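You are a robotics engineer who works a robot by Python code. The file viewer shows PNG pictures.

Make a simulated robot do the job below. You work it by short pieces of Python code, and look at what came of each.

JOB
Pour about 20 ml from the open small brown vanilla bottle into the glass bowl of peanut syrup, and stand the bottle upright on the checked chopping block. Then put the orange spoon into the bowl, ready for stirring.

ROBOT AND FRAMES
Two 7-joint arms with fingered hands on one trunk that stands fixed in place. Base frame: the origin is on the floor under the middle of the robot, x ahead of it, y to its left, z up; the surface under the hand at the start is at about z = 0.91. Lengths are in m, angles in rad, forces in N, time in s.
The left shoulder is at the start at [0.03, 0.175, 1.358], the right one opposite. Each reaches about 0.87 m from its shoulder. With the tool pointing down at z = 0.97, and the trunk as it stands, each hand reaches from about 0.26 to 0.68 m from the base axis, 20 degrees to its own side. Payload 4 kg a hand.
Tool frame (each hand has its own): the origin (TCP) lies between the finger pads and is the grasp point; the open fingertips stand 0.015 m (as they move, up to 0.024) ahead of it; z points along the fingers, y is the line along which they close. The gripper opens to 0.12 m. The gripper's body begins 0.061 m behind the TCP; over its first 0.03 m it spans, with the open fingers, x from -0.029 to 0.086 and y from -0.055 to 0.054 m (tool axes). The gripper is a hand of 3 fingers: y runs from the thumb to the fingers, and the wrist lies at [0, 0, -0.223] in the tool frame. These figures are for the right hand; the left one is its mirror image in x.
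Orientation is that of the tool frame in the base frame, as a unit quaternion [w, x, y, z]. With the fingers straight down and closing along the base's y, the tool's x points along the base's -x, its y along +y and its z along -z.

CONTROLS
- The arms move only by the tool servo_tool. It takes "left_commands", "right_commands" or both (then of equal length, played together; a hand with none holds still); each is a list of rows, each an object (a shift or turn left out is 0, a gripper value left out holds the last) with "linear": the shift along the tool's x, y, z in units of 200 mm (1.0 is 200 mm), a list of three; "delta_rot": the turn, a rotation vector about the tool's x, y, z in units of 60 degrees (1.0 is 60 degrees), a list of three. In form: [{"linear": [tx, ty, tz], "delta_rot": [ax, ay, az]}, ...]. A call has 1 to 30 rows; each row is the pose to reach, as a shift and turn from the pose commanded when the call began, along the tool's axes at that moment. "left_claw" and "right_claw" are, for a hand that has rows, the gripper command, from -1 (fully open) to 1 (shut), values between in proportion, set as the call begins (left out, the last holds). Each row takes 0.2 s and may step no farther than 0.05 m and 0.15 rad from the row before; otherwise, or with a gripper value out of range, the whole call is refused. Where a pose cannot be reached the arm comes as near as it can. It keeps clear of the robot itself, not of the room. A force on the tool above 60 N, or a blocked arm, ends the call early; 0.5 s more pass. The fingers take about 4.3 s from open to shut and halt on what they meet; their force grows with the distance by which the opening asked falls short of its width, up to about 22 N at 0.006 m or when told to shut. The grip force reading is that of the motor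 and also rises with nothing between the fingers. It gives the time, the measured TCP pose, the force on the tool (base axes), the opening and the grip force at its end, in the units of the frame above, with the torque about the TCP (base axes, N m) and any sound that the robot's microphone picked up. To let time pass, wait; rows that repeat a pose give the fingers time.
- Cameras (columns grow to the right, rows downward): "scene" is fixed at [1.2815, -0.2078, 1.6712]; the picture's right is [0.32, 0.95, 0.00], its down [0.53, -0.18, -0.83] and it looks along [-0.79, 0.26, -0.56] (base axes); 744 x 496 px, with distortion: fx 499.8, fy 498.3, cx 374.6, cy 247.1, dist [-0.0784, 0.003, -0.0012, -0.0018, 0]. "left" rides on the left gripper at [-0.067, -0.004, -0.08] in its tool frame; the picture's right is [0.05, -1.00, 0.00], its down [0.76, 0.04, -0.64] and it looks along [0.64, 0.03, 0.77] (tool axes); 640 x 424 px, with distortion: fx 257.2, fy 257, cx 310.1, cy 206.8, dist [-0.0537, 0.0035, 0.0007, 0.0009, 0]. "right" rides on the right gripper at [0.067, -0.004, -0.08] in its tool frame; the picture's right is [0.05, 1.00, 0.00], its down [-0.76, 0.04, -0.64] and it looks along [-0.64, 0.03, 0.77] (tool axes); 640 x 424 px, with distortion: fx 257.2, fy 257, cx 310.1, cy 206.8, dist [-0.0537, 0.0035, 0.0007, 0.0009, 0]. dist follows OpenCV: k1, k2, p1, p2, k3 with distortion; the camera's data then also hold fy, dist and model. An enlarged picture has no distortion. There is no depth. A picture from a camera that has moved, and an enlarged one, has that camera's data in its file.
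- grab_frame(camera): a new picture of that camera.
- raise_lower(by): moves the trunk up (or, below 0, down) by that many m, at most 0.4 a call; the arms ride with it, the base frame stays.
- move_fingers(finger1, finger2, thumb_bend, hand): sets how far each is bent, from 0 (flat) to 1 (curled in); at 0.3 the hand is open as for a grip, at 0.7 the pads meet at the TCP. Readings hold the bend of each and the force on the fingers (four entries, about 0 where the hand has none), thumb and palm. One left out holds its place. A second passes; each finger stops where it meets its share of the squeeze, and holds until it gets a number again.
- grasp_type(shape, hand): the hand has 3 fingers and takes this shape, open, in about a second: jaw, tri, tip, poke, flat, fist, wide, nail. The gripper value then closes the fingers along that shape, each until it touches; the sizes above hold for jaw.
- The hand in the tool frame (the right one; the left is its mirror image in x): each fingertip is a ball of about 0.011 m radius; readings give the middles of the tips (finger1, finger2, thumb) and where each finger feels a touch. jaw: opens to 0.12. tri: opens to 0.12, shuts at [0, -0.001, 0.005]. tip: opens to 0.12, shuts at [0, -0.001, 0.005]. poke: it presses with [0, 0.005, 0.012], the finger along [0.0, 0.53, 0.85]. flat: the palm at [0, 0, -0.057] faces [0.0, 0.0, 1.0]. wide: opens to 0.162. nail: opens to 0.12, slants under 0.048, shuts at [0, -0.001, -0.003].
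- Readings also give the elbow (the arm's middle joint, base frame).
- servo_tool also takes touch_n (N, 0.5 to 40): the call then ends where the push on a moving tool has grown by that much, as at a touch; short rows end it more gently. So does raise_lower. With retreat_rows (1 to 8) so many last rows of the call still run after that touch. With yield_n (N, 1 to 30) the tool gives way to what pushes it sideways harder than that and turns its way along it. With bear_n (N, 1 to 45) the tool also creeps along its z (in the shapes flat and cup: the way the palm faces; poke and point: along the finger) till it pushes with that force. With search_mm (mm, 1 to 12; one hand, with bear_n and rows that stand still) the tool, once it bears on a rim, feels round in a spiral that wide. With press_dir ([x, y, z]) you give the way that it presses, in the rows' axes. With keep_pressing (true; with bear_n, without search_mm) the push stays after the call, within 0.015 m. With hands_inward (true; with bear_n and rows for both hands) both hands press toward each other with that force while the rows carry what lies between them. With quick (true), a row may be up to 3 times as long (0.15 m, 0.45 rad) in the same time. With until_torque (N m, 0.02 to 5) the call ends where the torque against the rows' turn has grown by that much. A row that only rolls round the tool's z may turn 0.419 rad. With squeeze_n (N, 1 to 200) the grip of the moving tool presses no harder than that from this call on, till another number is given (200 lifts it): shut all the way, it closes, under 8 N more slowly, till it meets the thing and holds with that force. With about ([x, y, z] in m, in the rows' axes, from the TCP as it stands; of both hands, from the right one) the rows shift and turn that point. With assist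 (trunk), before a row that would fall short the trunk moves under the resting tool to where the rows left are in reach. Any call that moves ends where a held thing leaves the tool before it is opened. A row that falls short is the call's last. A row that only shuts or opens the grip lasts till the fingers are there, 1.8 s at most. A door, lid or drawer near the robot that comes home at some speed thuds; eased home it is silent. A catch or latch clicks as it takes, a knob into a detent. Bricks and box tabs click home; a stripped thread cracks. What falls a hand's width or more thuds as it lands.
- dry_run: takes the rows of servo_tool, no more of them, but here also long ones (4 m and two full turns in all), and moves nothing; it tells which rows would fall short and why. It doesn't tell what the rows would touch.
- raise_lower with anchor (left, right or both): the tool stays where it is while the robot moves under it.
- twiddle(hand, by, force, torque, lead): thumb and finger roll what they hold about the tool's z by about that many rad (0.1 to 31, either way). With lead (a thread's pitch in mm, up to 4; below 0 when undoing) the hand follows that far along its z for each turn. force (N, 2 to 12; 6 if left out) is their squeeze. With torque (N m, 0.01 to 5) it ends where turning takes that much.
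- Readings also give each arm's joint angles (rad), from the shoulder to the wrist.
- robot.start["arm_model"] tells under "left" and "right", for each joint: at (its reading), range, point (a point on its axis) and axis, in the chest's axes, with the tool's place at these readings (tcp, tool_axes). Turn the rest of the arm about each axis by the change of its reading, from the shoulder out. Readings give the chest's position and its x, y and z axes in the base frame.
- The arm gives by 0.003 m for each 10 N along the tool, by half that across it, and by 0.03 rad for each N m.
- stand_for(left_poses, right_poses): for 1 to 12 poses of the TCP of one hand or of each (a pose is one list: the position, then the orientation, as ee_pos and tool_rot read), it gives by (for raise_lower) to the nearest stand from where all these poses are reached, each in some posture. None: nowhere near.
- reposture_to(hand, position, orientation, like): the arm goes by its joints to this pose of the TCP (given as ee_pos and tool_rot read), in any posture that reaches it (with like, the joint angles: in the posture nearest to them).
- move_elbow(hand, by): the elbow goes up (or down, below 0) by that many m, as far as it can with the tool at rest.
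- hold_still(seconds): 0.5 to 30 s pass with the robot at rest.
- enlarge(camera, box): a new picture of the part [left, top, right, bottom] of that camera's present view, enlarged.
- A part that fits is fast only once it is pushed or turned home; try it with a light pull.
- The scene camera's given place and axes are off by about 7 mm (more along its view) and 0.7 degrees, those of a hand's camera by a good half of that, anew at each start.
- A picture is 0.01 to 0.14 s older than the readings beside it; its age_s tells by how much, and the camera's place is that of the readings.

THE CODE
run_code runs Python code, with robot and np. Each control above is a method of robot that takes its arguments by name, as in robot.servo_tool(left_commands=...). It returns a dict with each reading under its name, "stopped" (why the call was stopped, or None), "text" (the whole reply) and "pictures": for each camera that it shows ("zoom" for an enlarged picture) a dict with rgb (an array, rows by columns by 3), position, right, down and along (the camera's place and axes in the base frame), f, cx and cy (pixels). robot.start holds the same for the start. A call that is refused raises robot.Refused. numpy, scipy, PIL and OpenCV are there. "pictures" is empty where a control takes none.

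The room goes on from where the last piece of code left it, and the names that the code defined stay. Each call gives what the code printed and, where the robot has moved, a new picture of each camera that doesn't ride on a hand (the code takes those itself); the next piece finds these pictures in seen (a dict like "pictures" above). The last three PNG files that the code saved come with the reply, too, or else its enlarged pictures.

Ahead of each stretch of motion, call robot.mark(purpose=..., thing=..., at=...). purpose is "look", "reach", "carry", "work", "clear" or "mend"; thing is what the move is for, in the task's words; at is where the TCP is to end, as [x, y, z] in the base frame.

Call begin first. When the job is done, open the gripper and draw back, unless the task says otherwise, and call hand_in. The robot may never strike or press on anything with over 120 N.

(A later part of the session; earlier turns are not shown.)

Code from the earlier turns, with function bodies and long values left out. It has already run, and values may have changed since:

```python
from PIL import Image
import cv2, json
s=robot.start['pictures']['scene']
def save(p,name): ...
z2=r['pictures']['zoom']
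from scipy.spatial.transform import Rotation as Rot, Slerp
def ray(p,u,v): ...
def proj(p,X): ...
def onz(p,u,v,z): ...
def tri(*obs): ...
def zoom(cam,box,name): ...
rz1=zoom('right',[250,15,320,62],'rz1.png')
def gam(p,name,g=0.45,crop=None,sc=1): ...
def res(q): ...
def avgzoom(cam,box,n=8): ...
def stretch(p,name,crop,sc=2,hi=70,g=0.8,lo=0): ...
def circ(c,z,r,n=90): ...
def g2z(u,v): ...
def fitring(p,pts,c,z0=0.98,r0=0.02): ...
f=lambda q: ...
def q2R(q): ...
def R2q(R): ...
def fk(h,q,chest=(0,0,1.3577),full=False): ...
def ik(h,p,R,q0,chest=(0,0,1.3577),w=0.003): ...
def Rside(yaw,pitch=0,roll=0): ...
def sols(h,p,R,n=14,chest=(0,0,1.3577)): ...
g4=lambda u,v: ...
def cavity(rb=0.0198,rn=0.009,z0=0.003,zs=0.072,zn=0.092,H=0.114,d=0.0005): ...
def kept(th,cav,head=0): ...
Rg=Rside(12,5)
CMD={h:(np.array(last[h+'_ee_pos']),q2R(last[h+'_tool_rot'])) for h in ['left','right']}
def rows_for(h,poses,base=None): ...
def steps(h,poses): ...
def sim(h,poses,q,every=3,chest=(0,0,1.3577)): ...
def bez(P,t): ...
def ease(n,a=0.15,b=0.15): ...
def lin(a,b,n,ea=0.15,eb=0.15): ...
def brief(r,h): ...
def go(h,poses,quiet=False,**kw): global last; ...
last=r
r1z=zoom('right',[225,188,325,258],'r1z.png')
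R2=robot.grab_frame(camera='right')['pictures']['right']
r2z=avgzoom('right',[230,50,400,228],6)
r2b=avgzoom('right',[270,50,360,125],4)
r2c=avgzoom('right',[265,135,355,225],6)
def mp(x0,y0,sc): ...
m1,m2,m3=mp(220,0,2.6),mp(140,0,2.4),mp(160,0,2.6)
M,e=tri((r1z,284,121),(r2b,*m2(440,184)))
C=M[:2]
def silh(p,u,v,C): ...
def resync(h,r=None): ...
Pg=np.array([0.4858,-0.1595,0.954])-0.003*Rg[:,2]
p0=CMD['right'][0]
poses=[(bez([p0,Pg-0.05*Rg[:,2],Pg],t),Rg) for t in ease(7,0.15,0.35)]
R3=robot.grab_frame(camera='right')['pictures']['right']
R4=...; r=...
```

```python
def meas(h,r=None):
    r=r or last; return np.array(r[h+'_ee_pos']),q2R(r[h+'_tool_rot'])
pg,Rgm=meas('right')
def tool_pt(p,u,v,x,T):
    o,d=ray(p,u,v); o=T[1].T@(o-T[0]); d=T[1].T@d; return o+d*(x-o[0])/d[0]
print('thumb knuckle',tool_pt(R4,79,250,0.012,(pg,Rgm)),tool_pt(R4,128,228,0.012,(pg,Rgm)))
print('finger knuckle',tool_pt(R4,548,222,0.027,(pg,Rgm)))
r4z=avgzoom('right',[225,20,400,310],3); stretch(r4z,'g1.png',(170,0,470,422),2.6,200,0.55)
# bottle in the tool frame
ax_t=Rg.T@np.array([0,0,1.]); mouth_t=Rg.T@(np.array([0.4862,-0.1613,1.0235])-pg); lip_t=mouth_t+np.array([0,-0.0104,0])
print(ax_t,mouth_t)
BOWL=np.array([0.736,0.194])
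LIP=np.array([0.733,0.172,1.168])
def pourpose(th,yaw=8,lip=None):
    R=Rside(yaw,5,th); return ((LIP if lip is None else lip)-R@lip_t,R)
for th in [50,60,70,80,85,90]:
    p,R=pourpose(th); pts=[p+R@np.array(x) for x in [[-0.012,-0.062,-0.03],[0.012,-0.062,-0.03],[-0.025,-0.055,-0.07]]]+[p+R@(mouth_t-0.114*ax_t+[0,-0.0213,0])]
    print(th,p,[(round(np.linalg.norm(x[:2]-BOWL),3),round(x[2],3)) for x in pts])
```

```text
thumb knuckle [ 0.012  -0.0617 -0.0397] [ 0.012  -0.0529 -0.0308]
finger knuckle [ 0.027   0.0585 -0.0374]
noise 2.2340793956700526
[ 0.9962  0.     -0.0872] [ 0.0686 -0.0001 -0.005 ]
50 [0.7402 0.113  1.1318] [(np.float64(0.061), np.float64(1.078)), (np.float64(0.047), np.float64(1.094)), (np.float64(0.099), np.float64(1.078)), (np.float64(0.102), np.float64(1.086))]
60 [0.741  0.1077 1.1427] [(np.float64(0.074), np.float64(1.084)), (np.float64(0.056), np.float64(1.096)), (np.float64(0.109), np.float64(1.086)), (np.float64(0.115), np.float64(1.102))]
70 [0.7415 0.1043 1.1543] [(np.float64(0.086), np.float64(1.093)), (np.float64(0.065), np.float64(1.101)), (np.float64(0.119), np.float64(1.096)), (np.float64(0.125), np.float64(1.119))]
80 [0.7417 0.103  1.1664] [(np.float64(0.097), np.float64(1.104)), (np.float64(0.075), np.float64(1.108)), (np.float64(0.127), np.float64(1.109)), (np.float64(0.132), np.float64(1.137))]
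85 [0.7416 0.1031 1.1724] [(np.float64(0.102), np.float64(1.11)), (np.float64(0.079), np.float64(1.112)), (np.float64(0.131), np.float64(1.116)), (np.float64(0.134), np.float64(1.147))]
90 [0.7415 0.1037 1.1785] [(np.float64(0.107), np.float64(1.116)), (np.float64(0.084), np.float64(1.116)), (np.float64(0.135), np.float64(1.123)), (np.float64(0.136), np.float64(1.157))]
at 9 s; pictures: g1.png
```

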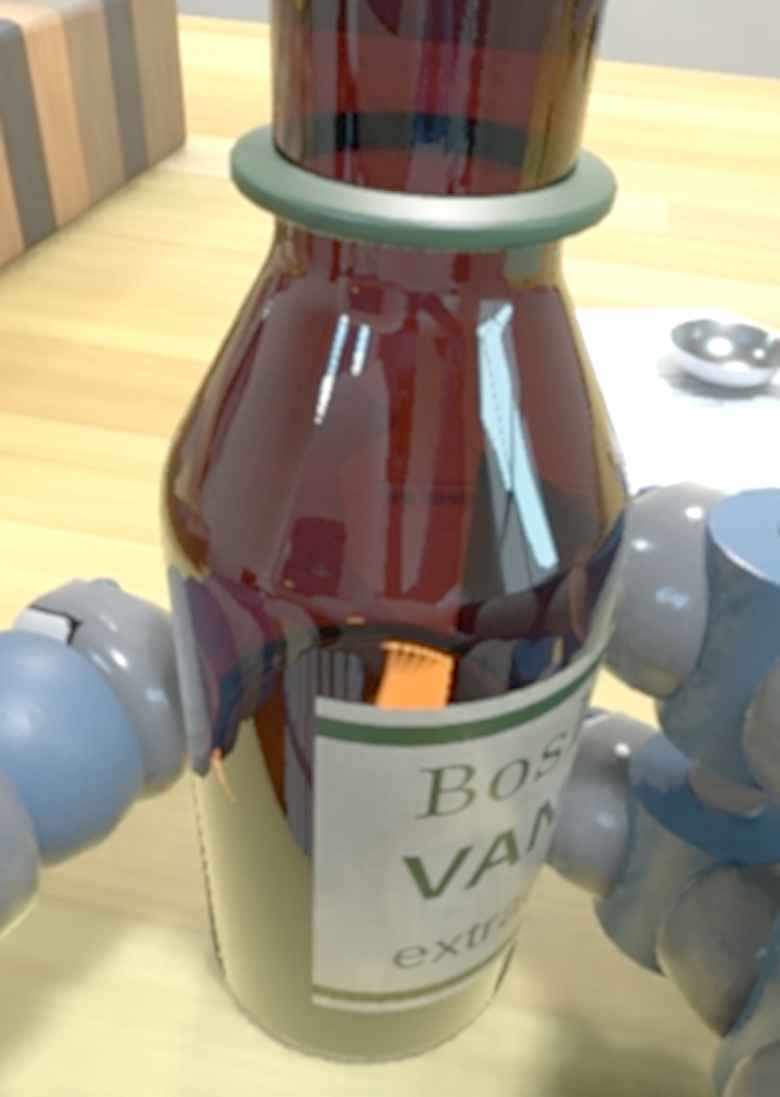

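```python
PP=np.array([0.738,0.095,1.175])
def Rpour(th,yaw=3,phi=15): return Rside(yaw,5,th)@Rot.from_rotvec(ax_t*np.radians(phi)).as_matrix()
RIM=circ(BOWL,1.103,0.101,180)
HS=[([x,-0.053,-0.031],0.013) for x in(-0.008,0.008)]+[([0,-0.03,0.003],0.012),([0,-0.04,-0.012],0.013)]+[([x,y,z],0.013) for x in(-0.019,0.019) for y in(-0.043,0,0.043) for z in(-0.07,-0.09)]+[([0,0,-0.14],0.035),([0,0,-0.22],0.05),([0.07,0,-0.08],0.025)]
BS=[(mouth_t-k*ax_t,0.022) for k in (0.04,0.06,0.08,0.1,0.11)]
def clear(pose,S):
    p,R=pose; return min(np.linalg.norm(RIM-(p+R@np.array(c)),axis=1).min()-r-0.0035 for c,r in S)
sm=lambda t:(lambda u:u*u*(3-2*u))(np.clip(t,0,1))
CMD['right']=((CMD['right'][0]+pg)/2,Rg)
p0=CMD['right'][0]; N=26
ts=ease(N,0.2,0.5); us=(np.arange(N)+1)/N
ths=70*sm((us-0.42)/0.58)
carry=[(bez([p0,p0+[0,0,0.17],[0.66,-0.03,1.22],PP],t),Rpour(th,-3+6*t)) for t,th in zip(ts,ths)]
print(steps('right',carry))
for (p,R),th in zip(carry,ths): l=p+R@lip_t; print(p,round(th),round(np.linalg.norm(l[:2]-BOWL),3),round(clear((p,R),HS+BS),3))
for th in (80,85,90,93): print(th,PP+Rpour(th)@lip_t,clear((PP,Rpour(th)),HS+BS))
print(robot.dry_run(right_commands=rows_for('right',carry+[(PP,Rpour(95))]))['text'])
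```

```text
(np.float64(0.029420330715448362), 0.121395922039292)
[ 0.4841 -0.1608  0.9574] 0 0.427 0.328
[ 0.4843 -0.1607  0.966 ] 0 0.427 0.325
[ 0.4854 -0.1599  0.98  ] 0 0.426 0.319
[ 0.4882 -0.1577  0.999 ] 0 0.422 0.309
[ 0.4939 -0.1533  1.0223] 0 0.416 0.296
[ 0.5032 -0.1461  1.0476] 0 0.404 0.279
[ 0.515  -0.1366  1.071 ] 0 0.39 0.261
[ 0.529  -0.1252  1.0925] 0 0.373 0.242
[ 0.5449 -0.112   1.112 ] 0 0.353 0.222
[ 0.5623 -0.097   1.1294] 0 0.331 0.201
[ 0.5809 -0.0806  1.1447] 0 0.307 0.18
[ 0.6002 -0.0629  1.1577] 1 0.281 0.159
[ 0.6201 -0.044   1.1683] 4 0.252 0.138
[ 0.6394 -0.0249  1.1763] 8 0.223 0.118
[ 0.657  -0.0067  1.1816] 13 0.194 0.1
[0.6728 0.0104 1.1847] 18 0.166 0.084
[0.6866 0.0261 1.186 ] 25 0.14 0.07
[0.6985 0.0404 1.1859] 32 0.116 0.056
[0.7086 0.0532 1.1849] 39 0.095 0.044
[0.717  0.0642 1.1833] 46 0.077 0.035
[0.7238 0.0736 1.1813] 52 0.062 0.027
[0.7291 0.0813 1.1794] 58 0.05 0.022
[0.7331 0.0873 1.1776] 63 0.042 0.018
[0.7358 0.0916 1.1762] 67 0.036 0.015
[0.7375 0.0941 1.1753] 69 0.032 0.014
[0.738 0.095 1.175] 70 0.031 0.013
80 [0.7327 0.1644 1.1767] 0.012998874752625806
85 [0.7327 0.1643 1.1706] 0.01362835655264338
90 [0.7327 0.1636 1.1646] 0.01215356801404761
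93 [0.7327 0.163  1.161 ] 0.0116522025174763
every row is in reach
right fingertips at the last pose, as now bent (base frame): [[0.75, 0.11, 1.201], [0.749, 0.08, 1.204], [0.733, 0.089, 1.147]]
at 9 s; pictures: scene
```

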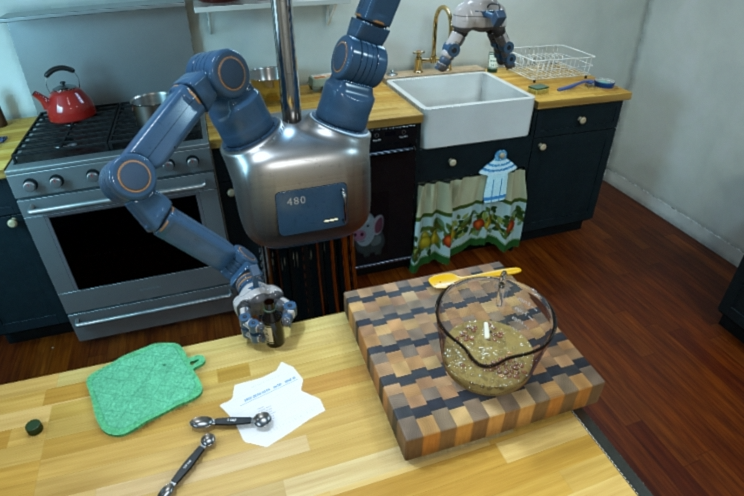

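```python
robot.mark(purpose='carry',thing='vanilla bottle',at=PP.tolist())
r=go('right',carry)
R5=robot.grab_frame(camera='right')['pictures']['right']; save(R5,'R5.png')
z6=zoom('scene',[390,215,580,405],'z6.png')
```

```text
t 15.7 stopped None
  ee_pos [0.737, 0.092, 1.1759]
  tool_rot [0.335, 0.637, 0.48, 0.501]
  force [-0.1, 0.7, -1.0]
  wrist_torque [0.0, -0.02, 0.03]
  opening 0.0373
  grasp_force 15.5
  bend [0.58, 0.58, 0.58]
  finger forces [7.0, 6.6, 0.1, 0.0, 14.8, 0.0]
  fingertips [[0.015, 0.0296, 0.0055], [-0.0148, 0.0289, 0.0044], [0.0006, -0.0295, 0.0033]]
  joint angles [-0.239, 1.372, 0.244, 1.208, 0.51, -0.86, -0.531]
  chest [0.0009, 0.0006, 1.3579]
  err 0.0033 0.0034
at 16 s; pictures: scene, R5.png, z6.png
```

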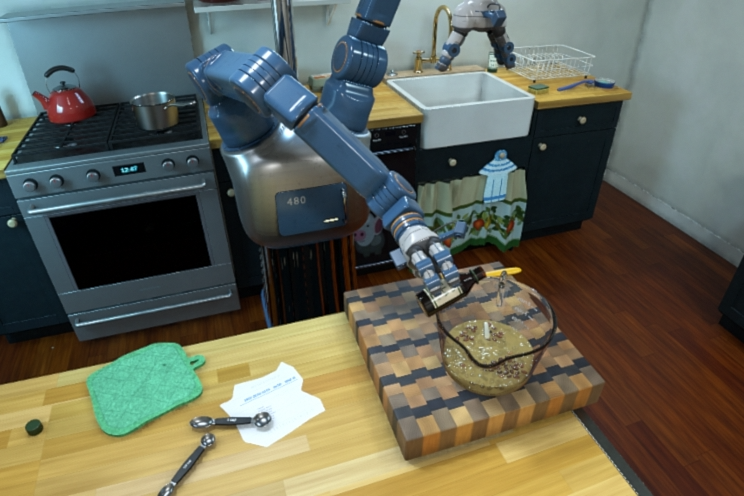

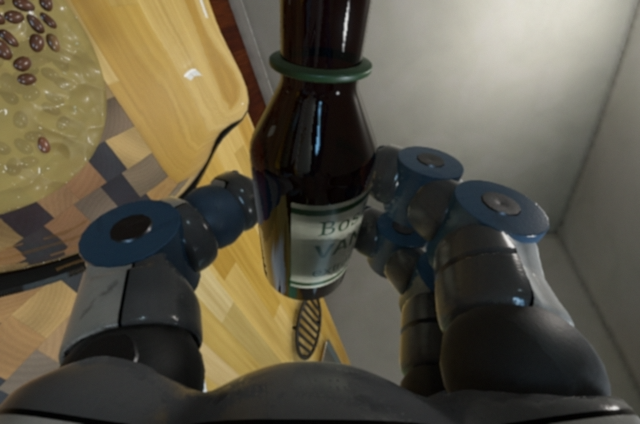

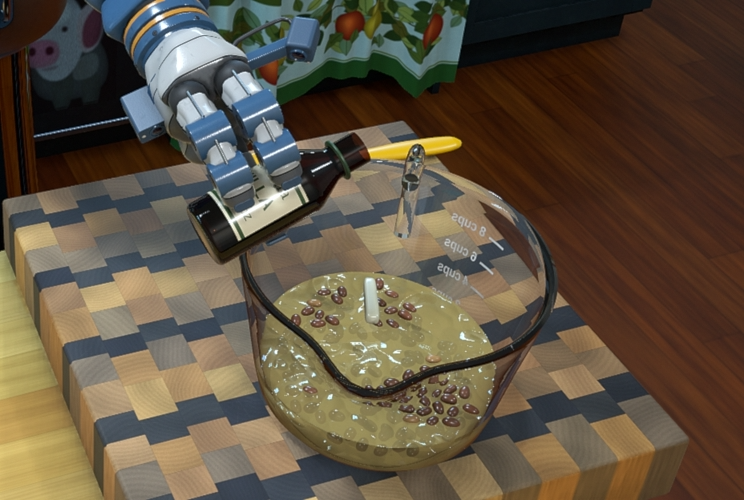

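```python
r5z=avgzoom('right',[225,0,400,310],10); stretch(r5z,'g1.png',(190,0,450,422),2.6,45,0.7)
s5z=avgzoom('scene',[408,255,500,325],8); stretch(s5z,'g2.png',(0,0,744,500),1.5,70,0.7)
def tilt(r=None):
    p,R=meas('right',r); return np.degrees(np.arccos((R@ax_t)[2]))
print(tilt())
p,R=meas('right'); print(p+R@lip_t, proj(s5z,[p+R@mouth_t,p+R@(mouth_t-0.114*ax_t)])*1.5)
```

```text
noise 1.35002038172997
noise 1.0994665105243295
70.15584650524819
[0.7319 0.1601 1.1895] [[859.504  177.5422]
 [198.4882 547.5002]]
at 16 s; pictures: g1.png, g2.png
```

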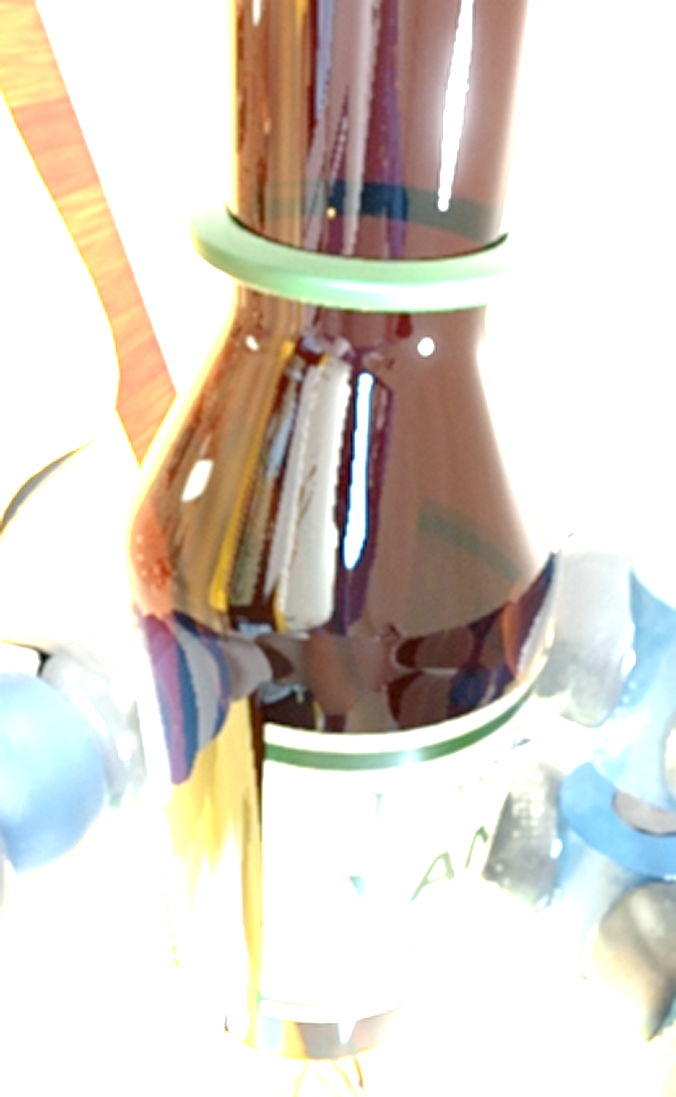

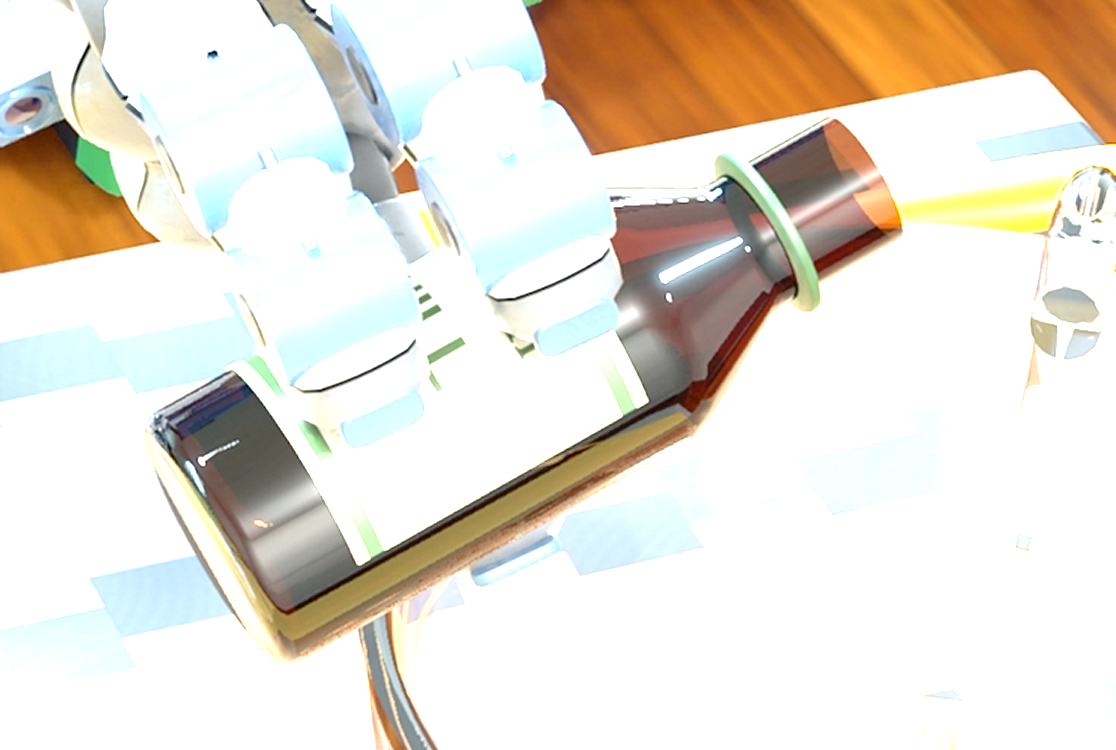

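```python
PRO=([0.0015,0.0735,0.0925,0.114],[0.0203,0.0203,0.0096,0.0096])
cav=cavity(0.0203,0.0096,0.0015,0.0735,0.0925,0.114)
print('V0',cav[2][cav[1]<0.0392].sum())
for th in range(79,93): print(th,round(kept(th,cav),1),round(kept(th,cav,0.002),1))
from scipy.optimize import brentq
def surf(V,r=None,off=np.zeros(3)):
    p,R=meas('right',r); a=R@ax_t; base=p+R@mouth_t-0.114*a+off; th=np.degrees(np.arccos(a[2])); t=np.radians(th)
    dn=np.array([0,0,-1.]); dn=dn-(dn@a)*a; dn/=np.linalg.norm(dn); sd=np.cross(a,dn)
    hd=brentq(lambda h:kept(th,cav,h)-V,-0.12,0.03)
    Z=np.linspace(0.0015,0.114,300); X=0.0096+((Z-0.114)*np.cos(t)-hd)/np.sin(t); rr=np.interp(Z,*PRO); ok=abs(X)<rr
    Z,X,rr=Z[ok],X[ok],rr[ok]; Y=np.sqrt(rr**2-X**2)
    A=base+Z[:,None]*a+X[:,None]*dn
    return np.r_[A+Y[:,None]*sd,(A-Y[:,None]*sd)[::-1]]
def overlay(p,name,Vs,crop,sc,hi,off=np.zeros(3),r=None):
    stretch(p,name,crop,sc,hi,0.8); im=np.array(Image.open(name)); raw=im.copy()
    for V,c in zip(Vs,[(255,0,0),(0,255,0),(0,160,255)]):
        q=(proj(p,surf(V,r,off))-crop[:2]+.5)*sc; cv2.polylines(im,[q.astype(np.int32)],True,c,1)
    pp,R=meas('right',r); a=R@ax_t; base=pp+R@mouth_t-0.114*a+off; e1=R[:,1]; e2=np.cross(a,e1); t=np.linspace(0,2*np.pi,60)[:,None]
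    for z,rr in [(0,0.0213),(0.0735,0.0213),(0.114,0.0104)]:
        q=(proj(p,base+z*a+rr*(np.cos(t)*e1+np.sin(t)*e2))-crop[:2]+.5)*sc; cv2.polylines(im,[q.astype(np.int32)],True,(255,0,255),1)
    Image.fromarray(np.concatenate([raw,im],0 if im.shape[1]>im.shape[0] else 1)).save(name)
OFFS=0.0008*s['right']
overlay(s5z,'g1.png',[42,48,54],(80,60,630,460),2,50,OFFS)
```

```text
V0 48.559133185647205
79 67.0 74.3
80 62.8 70.2
81 58.6 66.0
82 54.3 61.8
83 50.1 57.5
84 45.8 53.2
85 41.6 48.9
86 37.4 44.6
87 33.3 40.4
88 29.3 36.2
89 25.3 32.1
90 21.6 28.1
91 18.0 24.2
92 14.6 20.5
at 16 s; pictures: g1.png
```

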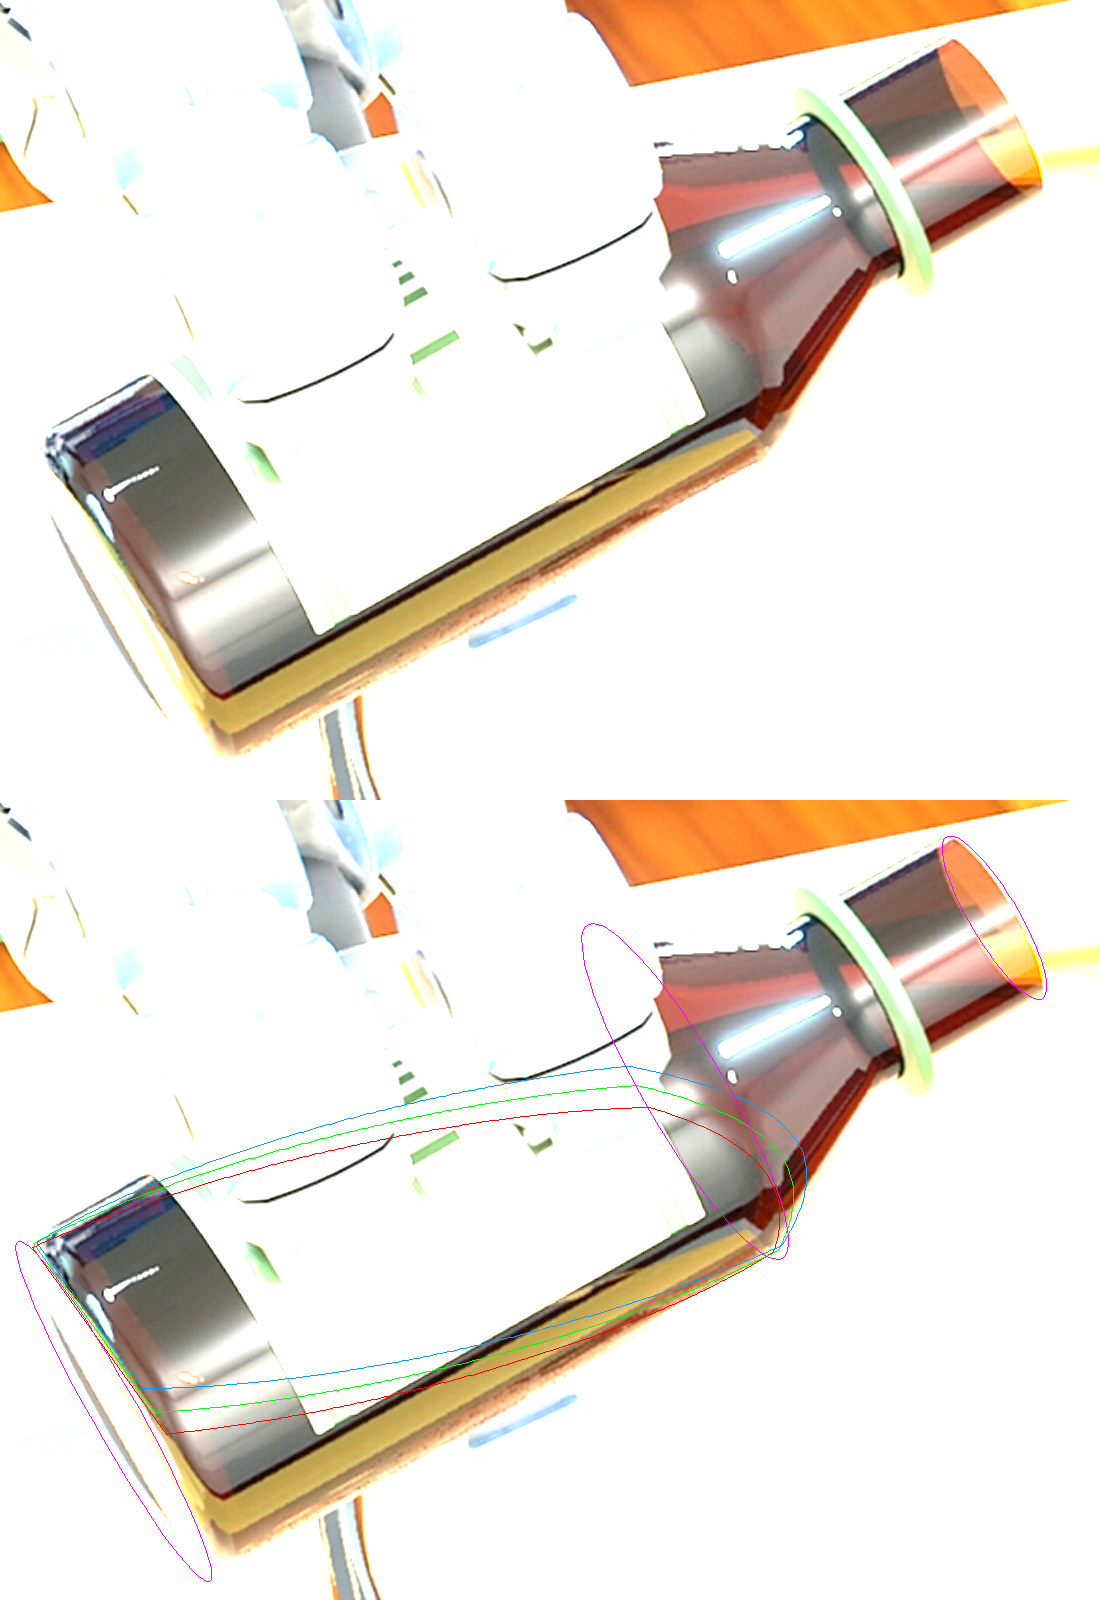

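```python
s5z=avgzoom('scene',[408,255,500,325],25); r5z=avgzoom('right',[225,0,400,310],20)
def red(p,crop,sc,lo=-1,hi=12,bl=0.6):
    a=p.get('f32',p['rgb'].astype(float))[crop[1]:crop[3],crop[0]:crop[2]]
    d=cv2.GaussianBlur(a[...,0]-a[...,1],(0,0),bl)
    return (255*np.clip((cv2.resize(d,None,fx=sc,fy=sc,interpolation=cv2.INTER_CUBIC)-lo)/(hi-lo),0,1)).astype(np.uint8)
Image.fromarray(red(s5z,(80,60,630,460),2)).save('g1.png')
Image.fromarray(red(r5z,(190,0,450,422),2.6)).save('g2.png')
stretch(s5z,'g3.png',(80,60,630,460),2,255,0.6)
```

```text
noise 1.0980204641286968
noise 6.005796136877033
at 16 s; pictures: g1.png, g2.png, g3.png
```

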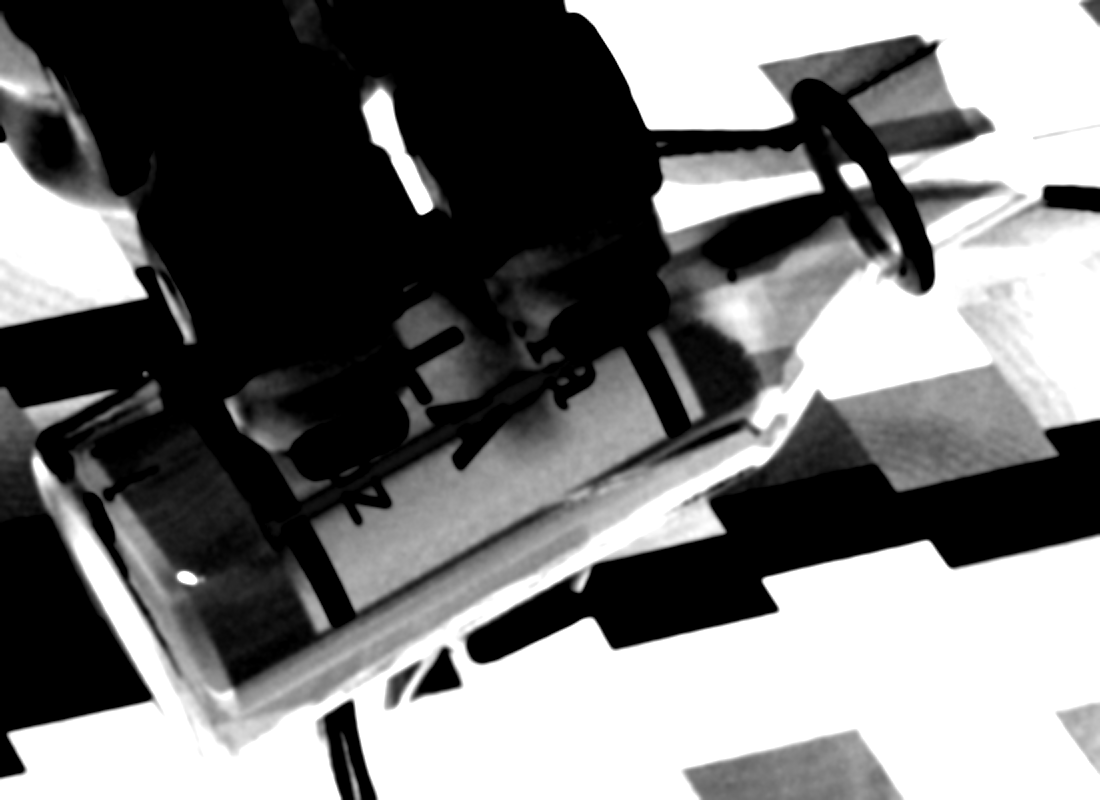

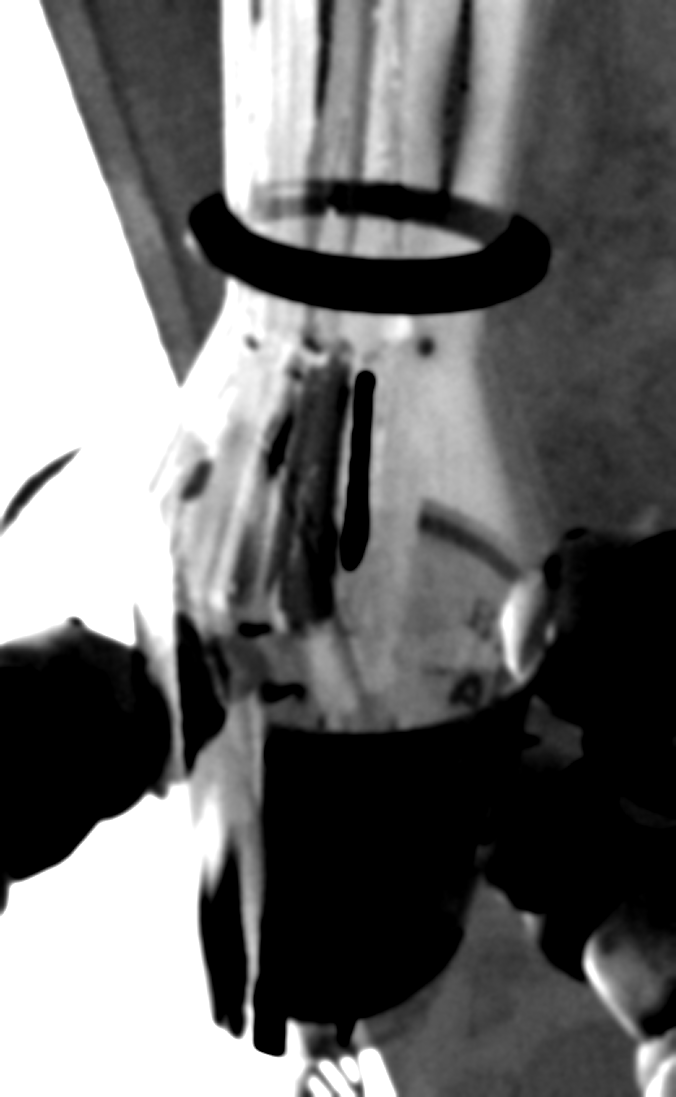

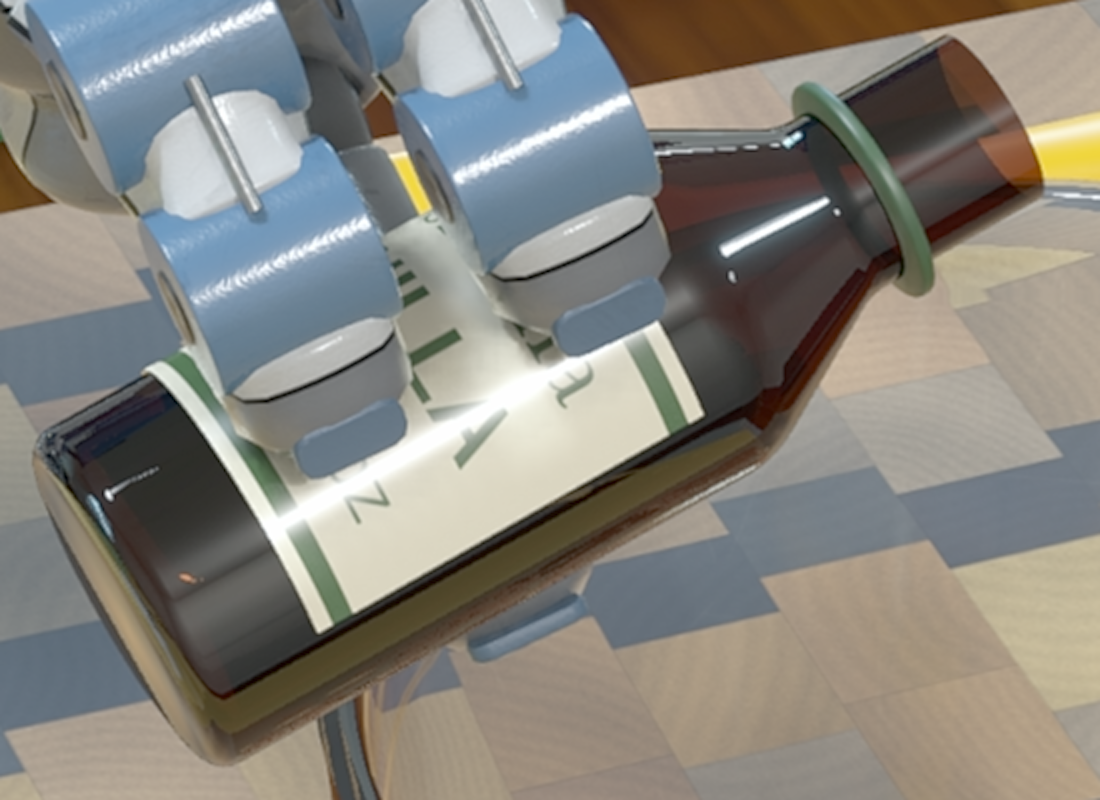

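```python
robot.mark(purpose='work',thing='vanilla bottle',at=PP.tolist())
TH=70; LOG=[]
def tiltto(th,n,hold=0):
    global TH
    poses=[(PP,Rpour(TH+(th-TH)*t)) for t in ease(n,0.3,0.4)]+[(PP,Rpour(th))]*hold
    r=go('right',poses,quiet=True); TH=th
    z=robot.enlarge(camera='scene',box=[410,255,540,375])['pictures']['zoom']
    LOG.append((r['time_s'],th,tilt(r),z,r)); print(r['time_s'],th,round(tilt(r),2),r['right_ee_pos'],r['right_force'],[l for l in r['text'].split('\n') if 'sound' in l or 'hear' in l])
    return z
z=tiltto(76,3); save(z,'p1.png')
zz=avgzoom('scene',[408,255,500,325],3); stretch(zz,'g1.png',(80,60,660,460),2,60,0.7)
Image.fromarray(red(zz,(80,60,660,460),2)).save('g2.png')
```

```text
17.3 76 75.92 [0.7382, 0.0931, 1.1762] [0.0, -0.6, -0.7] []
noise 1.3731549617518284
at 18 s; pictures: scene, p1.png, g1.png, g2.png
```

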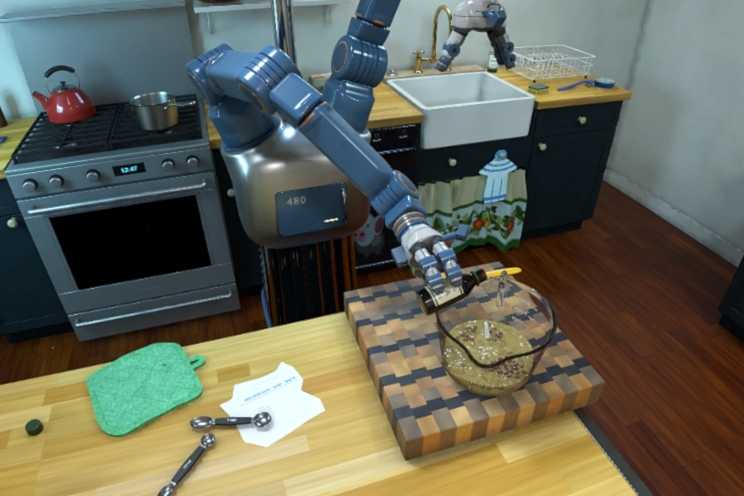

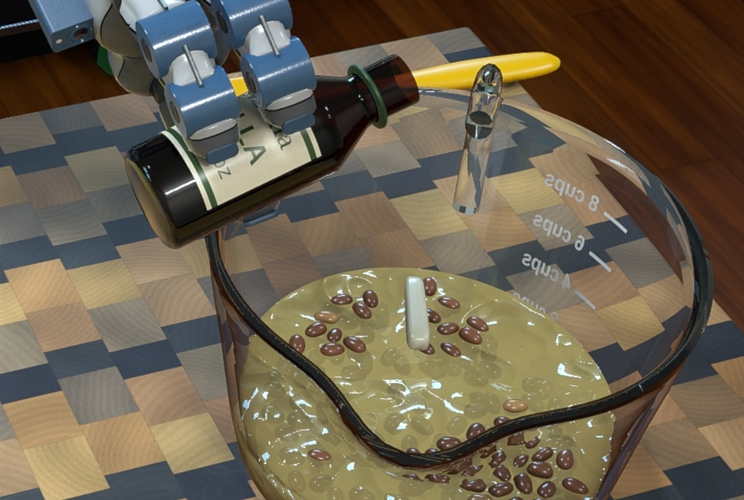

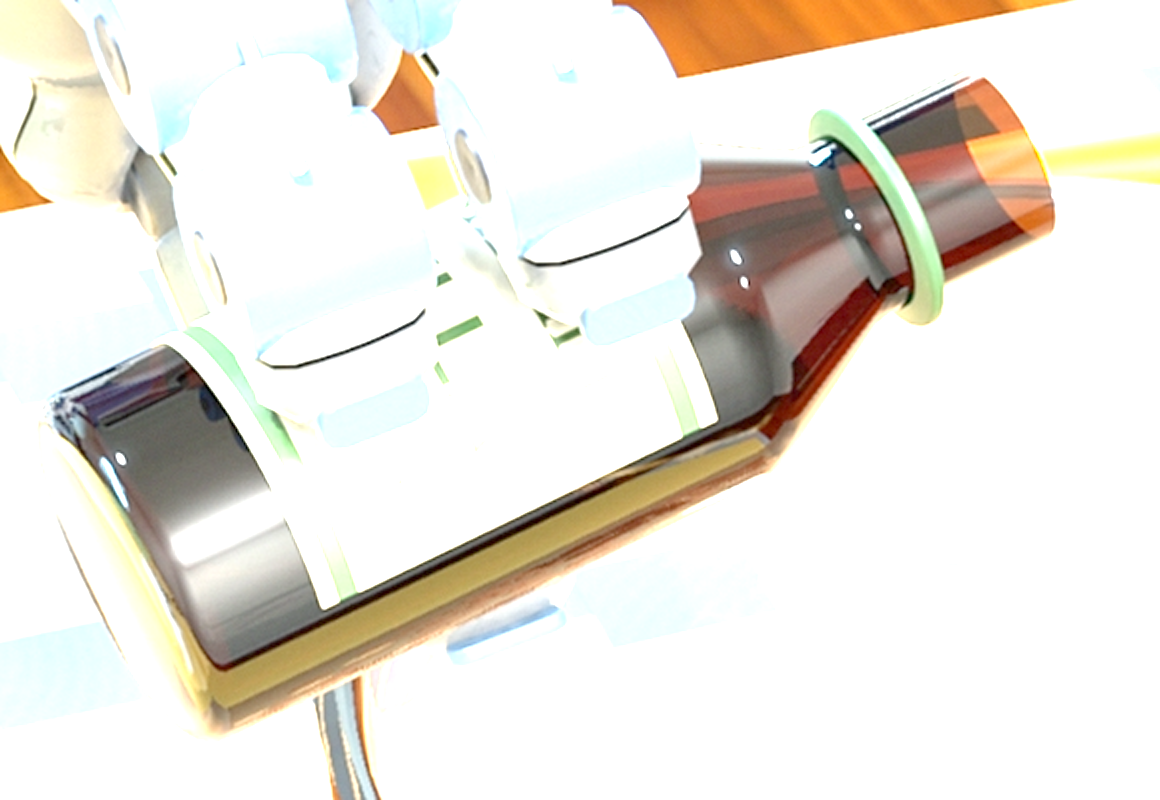

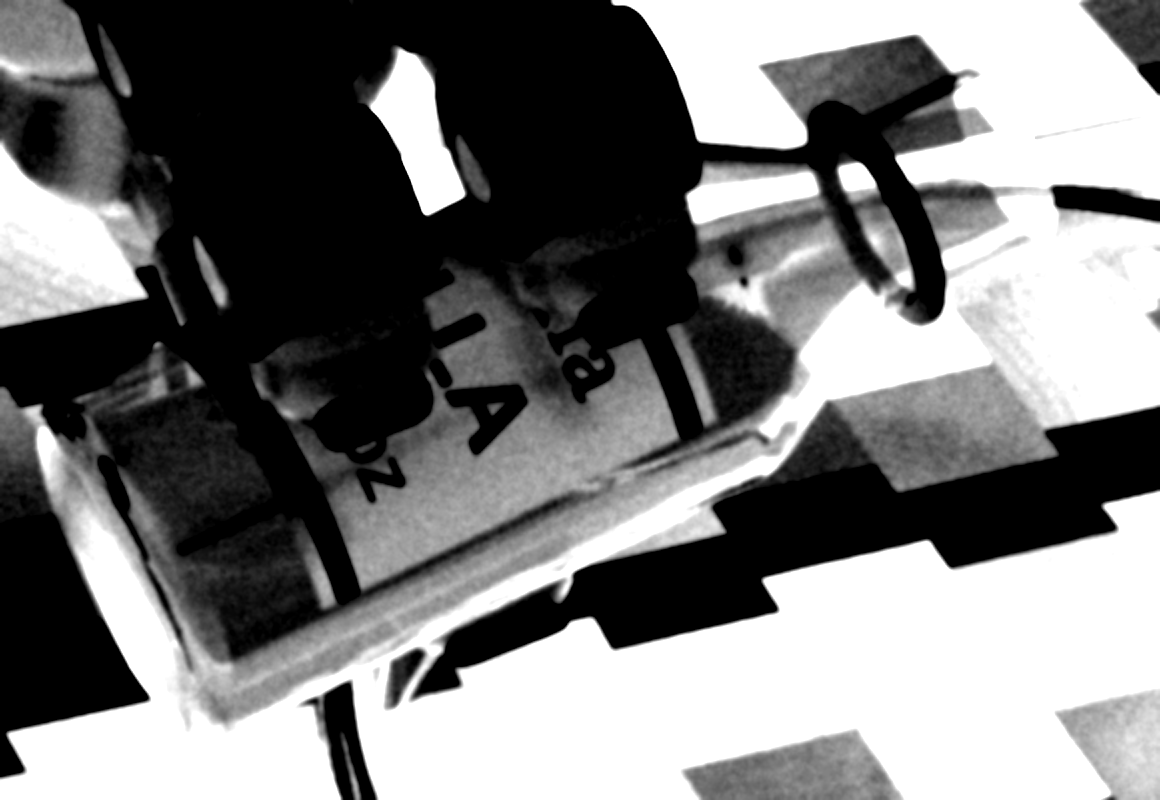

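```python
def setmodel(rb,rn,z0,zs,zn):
    global PRO,cav,RN
    PRO=([z0,zs,zn,0.114],[rb,rb,rn,rn]); cav=cavity(rb,rn,z0,zs,zn,0.114); RN=rn
    print('V0',np.pi*rb*rb*(0.0392-z0)*1e6, 'full',cav[2].sum()); print([(th,round(float(kept(th,cav)),1)) for th in range(82,95)])
def surf(V,r=None,off=np.zeros(3)):
    p,R=meas('right',r); a=R@ax_t; base=p+R@mouth_t-0.114*a+off; th=np.degrees(np.arccos(a[2])); t=np.radians(th)
    dn=np.array([0,0,-1.]); dn=dn-(dn@a)*a; dn/=np.linalg.norm(dn); sd=np.cross(a,dn)
    hd=brentq(lambda h:kept(th,cav,h)-V,-0.12,0.03)
    Z=np.linspace(PRO[0][0],0.114,300); X=RN+((Z-0.114)*np.cos(t)-hd)/np.sin(t); rr=np.interp(Z,*PRO); ok=abs(X)<rr
    Z,X,rr=Z[ok],X[ok],rr[ok]; Y=np.sqrt(rr**2-X**2)
    A=base+Z[:,None]*a+X[:,None]*dn
    return np.r_[A+Y[:,None]*sd,(A-Y[:,None]*sd)[::-1]]
def ov2(p,name,Vs,crop,sc,off,r=None):
    im=cv2.cvtColor(red(p,crop,sc),cv2.COLOR_GRAY2RGB)
    for V,c in zip(Vs,[(255,0,0),(0,255,0),(0,160,255),(255,255,0)]):
        q=(proj(p,surf(V,r,off))-crop[:2]+.5)*sc; cv2.polylines(im,[q.astype(np.int32)],True,c,1)
    pp,R=meas('right',r); a=R@ax_t; base=pp+R@mouth_t-0.114*a+off; e1=R[:,1]; e2=np.cross(a,e1); t=np.linspace(0,2*np.pi,60)[:,None]
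    for z,rr in [(0.002,0.0213),(0.114,0.0104)]:
        q=(proj(p,base+z*a+rr*(np.cos(t)*e1+np.sin(t)*e2))-crop[:2]+.5)*sc; cv2.polylines(im,[q.astype(np.int32)],True,(255,0,255),1)
    Image.fromarray(im).save(name)
setmodel(0.0195,0.0087,0.006,0.071,0.092)
OFFS=0.0007*s['right']-0.0002*s['down']
ov2(zz,'g1.png',[34,40,46],(80,60,660,460),2,OFFS)
```

```text
V0 39.66040813671363 full 96.65475487688924
[(82, 48.5), (83, 44.7), (84, 41.0), (85, 37.3), (86, 33.6), (87, 30.0), (88, 26.4), (89, 23.0), (90, 19.7), (91, 16.5), (92, 13.4), (93, 10.6), (94, 8.0)]
at 18 s; pictures: g1.png
```

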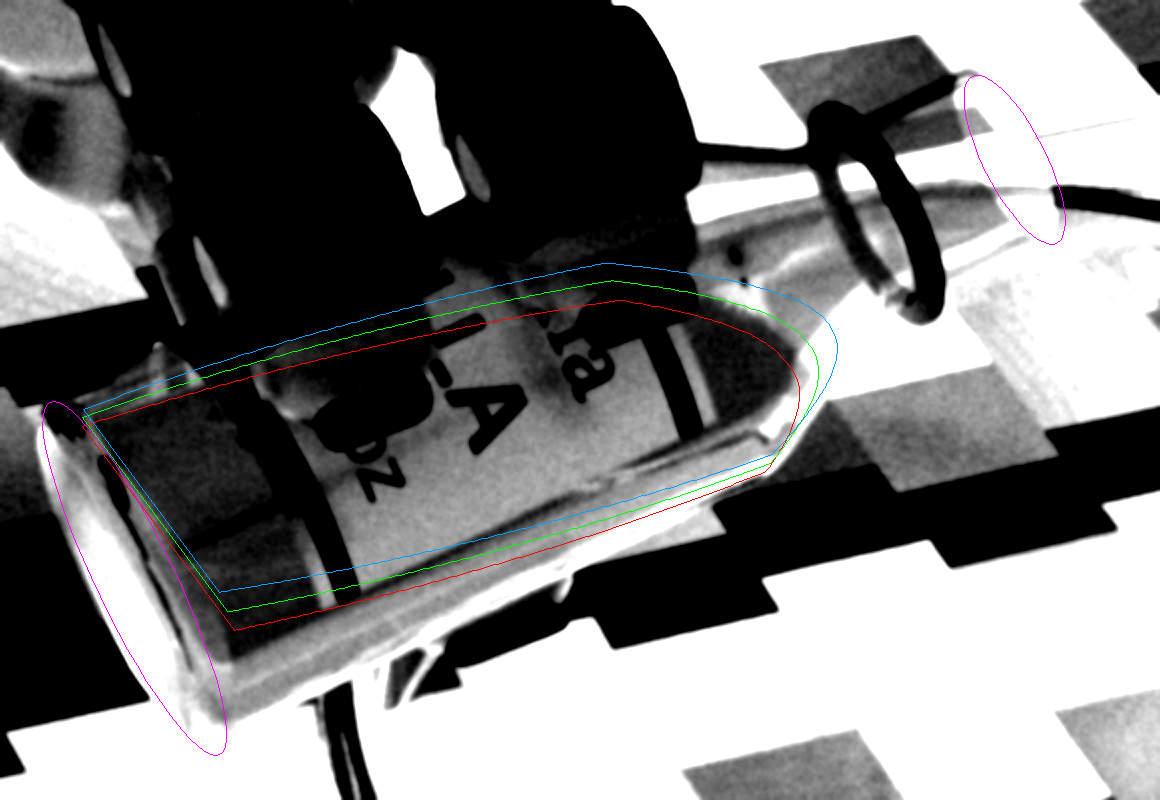

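```python
ref=LOG[0][3]['rgb'].astype(float)
def flow(z):
    a=z['rgb'].astype(float)[185:340,370:470]; b=ref[185:340,370:470]
    a=a*np.median(b)/np.median(a)
    return int((cv2.GaussianBlur(np.abs(a-b).max(2),(0,0),0.7)>18).sum())
for th,n in [(81,3),(83,2),(84,1),(85,1),(86,1),(87,1)]:
    z=tiltto(th,n); f=flow(z); print('  flow px',f)
    if f>25: break
save(z,'p1.png')
zz=avgzoom('scene',[408,255,500,325],2); ov2(zz,'g1.png',[28,34,40],(80,60,700,460),2,OFFS)
z=zoom('scene',[410,255,540,375],'p2.png'); print(flow(z))
```

```text
18.8 81 81.11 [0.7378, 0.0926, 1.1757] [-0.3, 0.1, -0.8] []
  flow px 3
19.7 83 82.97 [0.7382, 0.0923, 1.1761] [-0.1, -0.3, -1.8] []
  flow px 3
20.4 84 84.17 [0.7385, 0.0919, 1.1767] [-0.3, -0.1, -0.9] []
  flow px 3
20.9 85 84.86 [0.7381, 0.0935, 1.1754] [-0.4, -0.1, -1.4] []
  flow px 3
21.5 86 85.94 [0.7388, 0.0923, 1.1749] [-0.1, -0.7, -1.4] []
  flow px 3
22.0 87 86.89 [0.7393, 0.0915, 1.1761] [-0.5, -0.8, -0.9] []
  flow px 73
noise 4.869870607538649
8024
at 22 s; pictures: scene, p1.png, g1.png, p2.png
```

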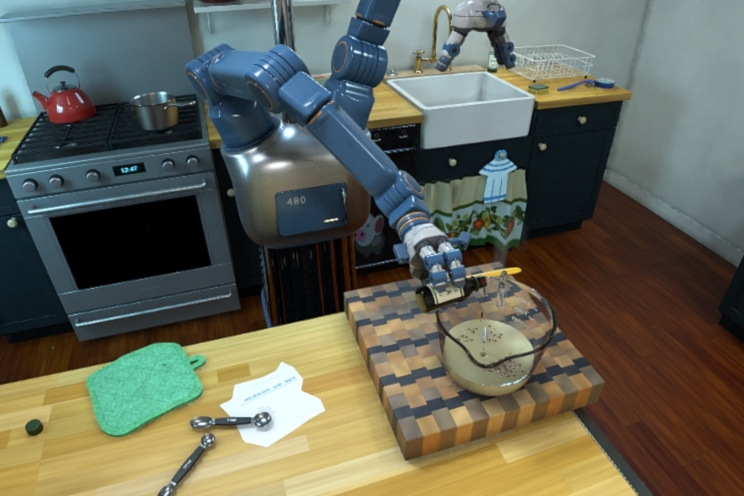

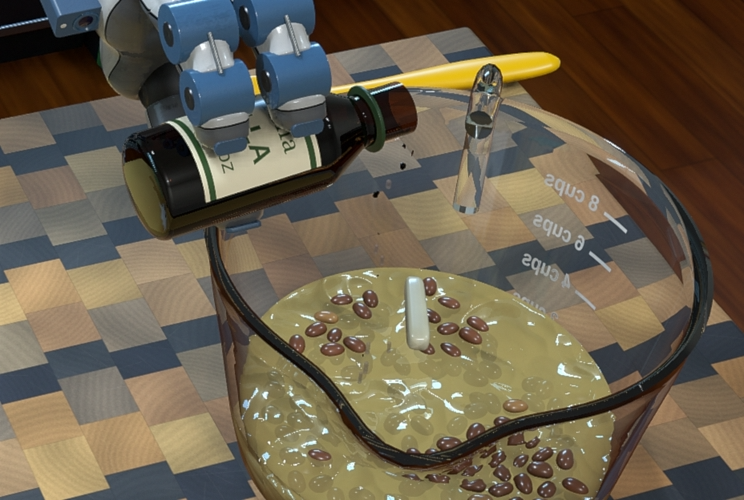

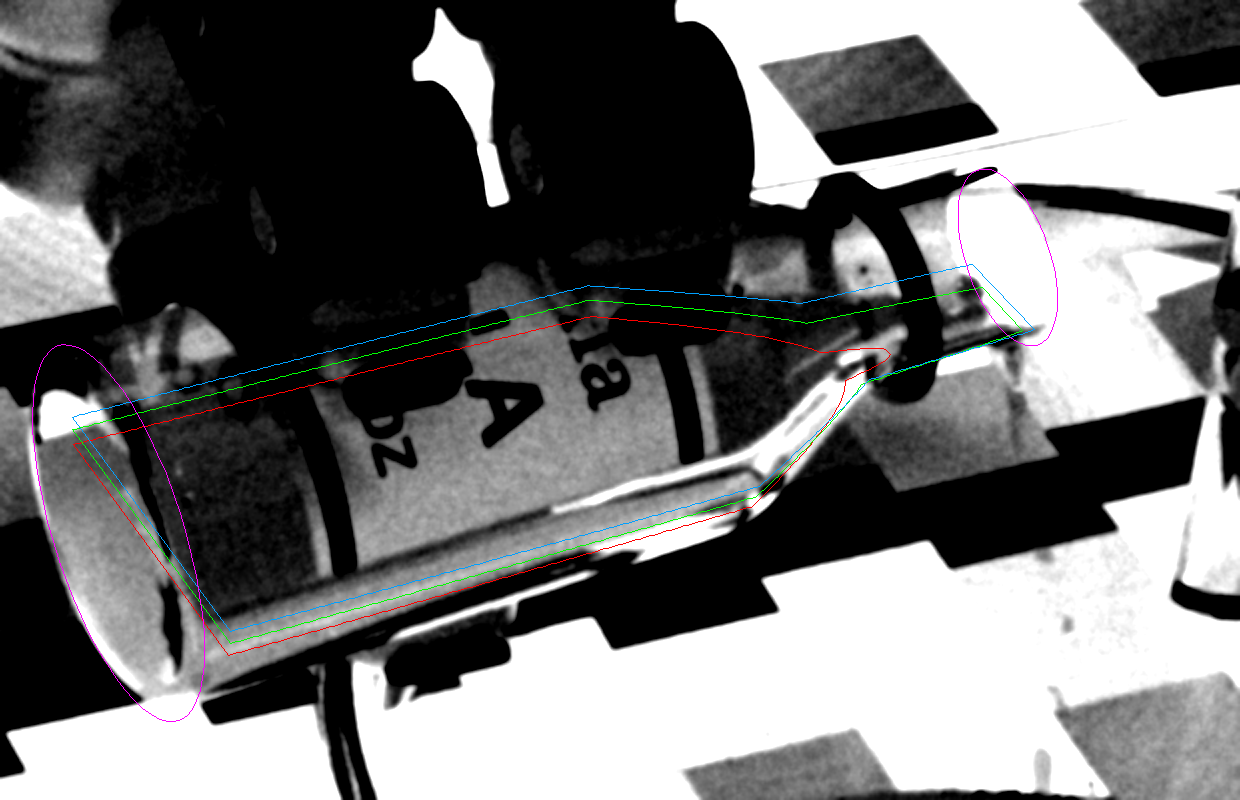

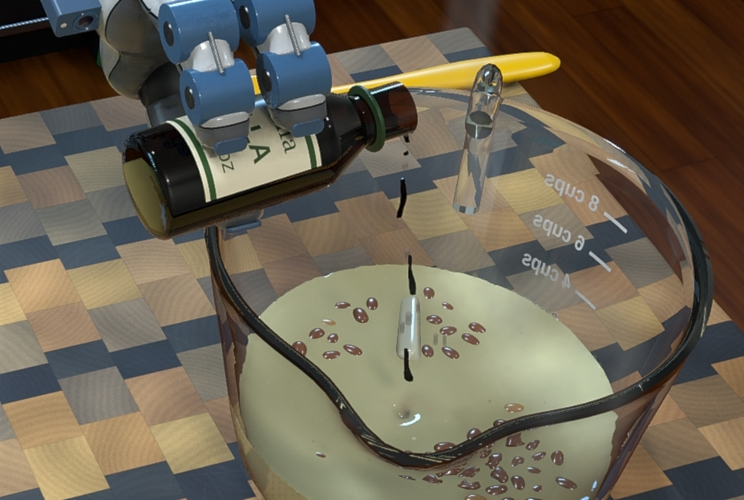

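```python
zz=avgzoom('scene',[408,255,500,325],4); zz87=zz; r87=last
z=zoom('scene',[410,255,540,375],'p2.png')
OFFS=0.0005*s['right']-0.0008*s['down']
ov2(zz,'g1.png',[28,34,40],(80,110,660,440),2,OFFS)
ims=[]
for i in (1,2,3,4,5):
    ov2(LOG[i][3],'t.png',[28,34,40],(110,70,430,200),3.4,OFFS,LOG[i][4]); ims.append(np.array(Image.open('t.png')))
import os; os.remove('t.png')
Image.fromarray(np.concatenate(ims[1:],0)).save('g2.png')
```

```text
noise 1.0982534316511858
at 26 s; pictures: p2.png, g1.png, g2.png
```

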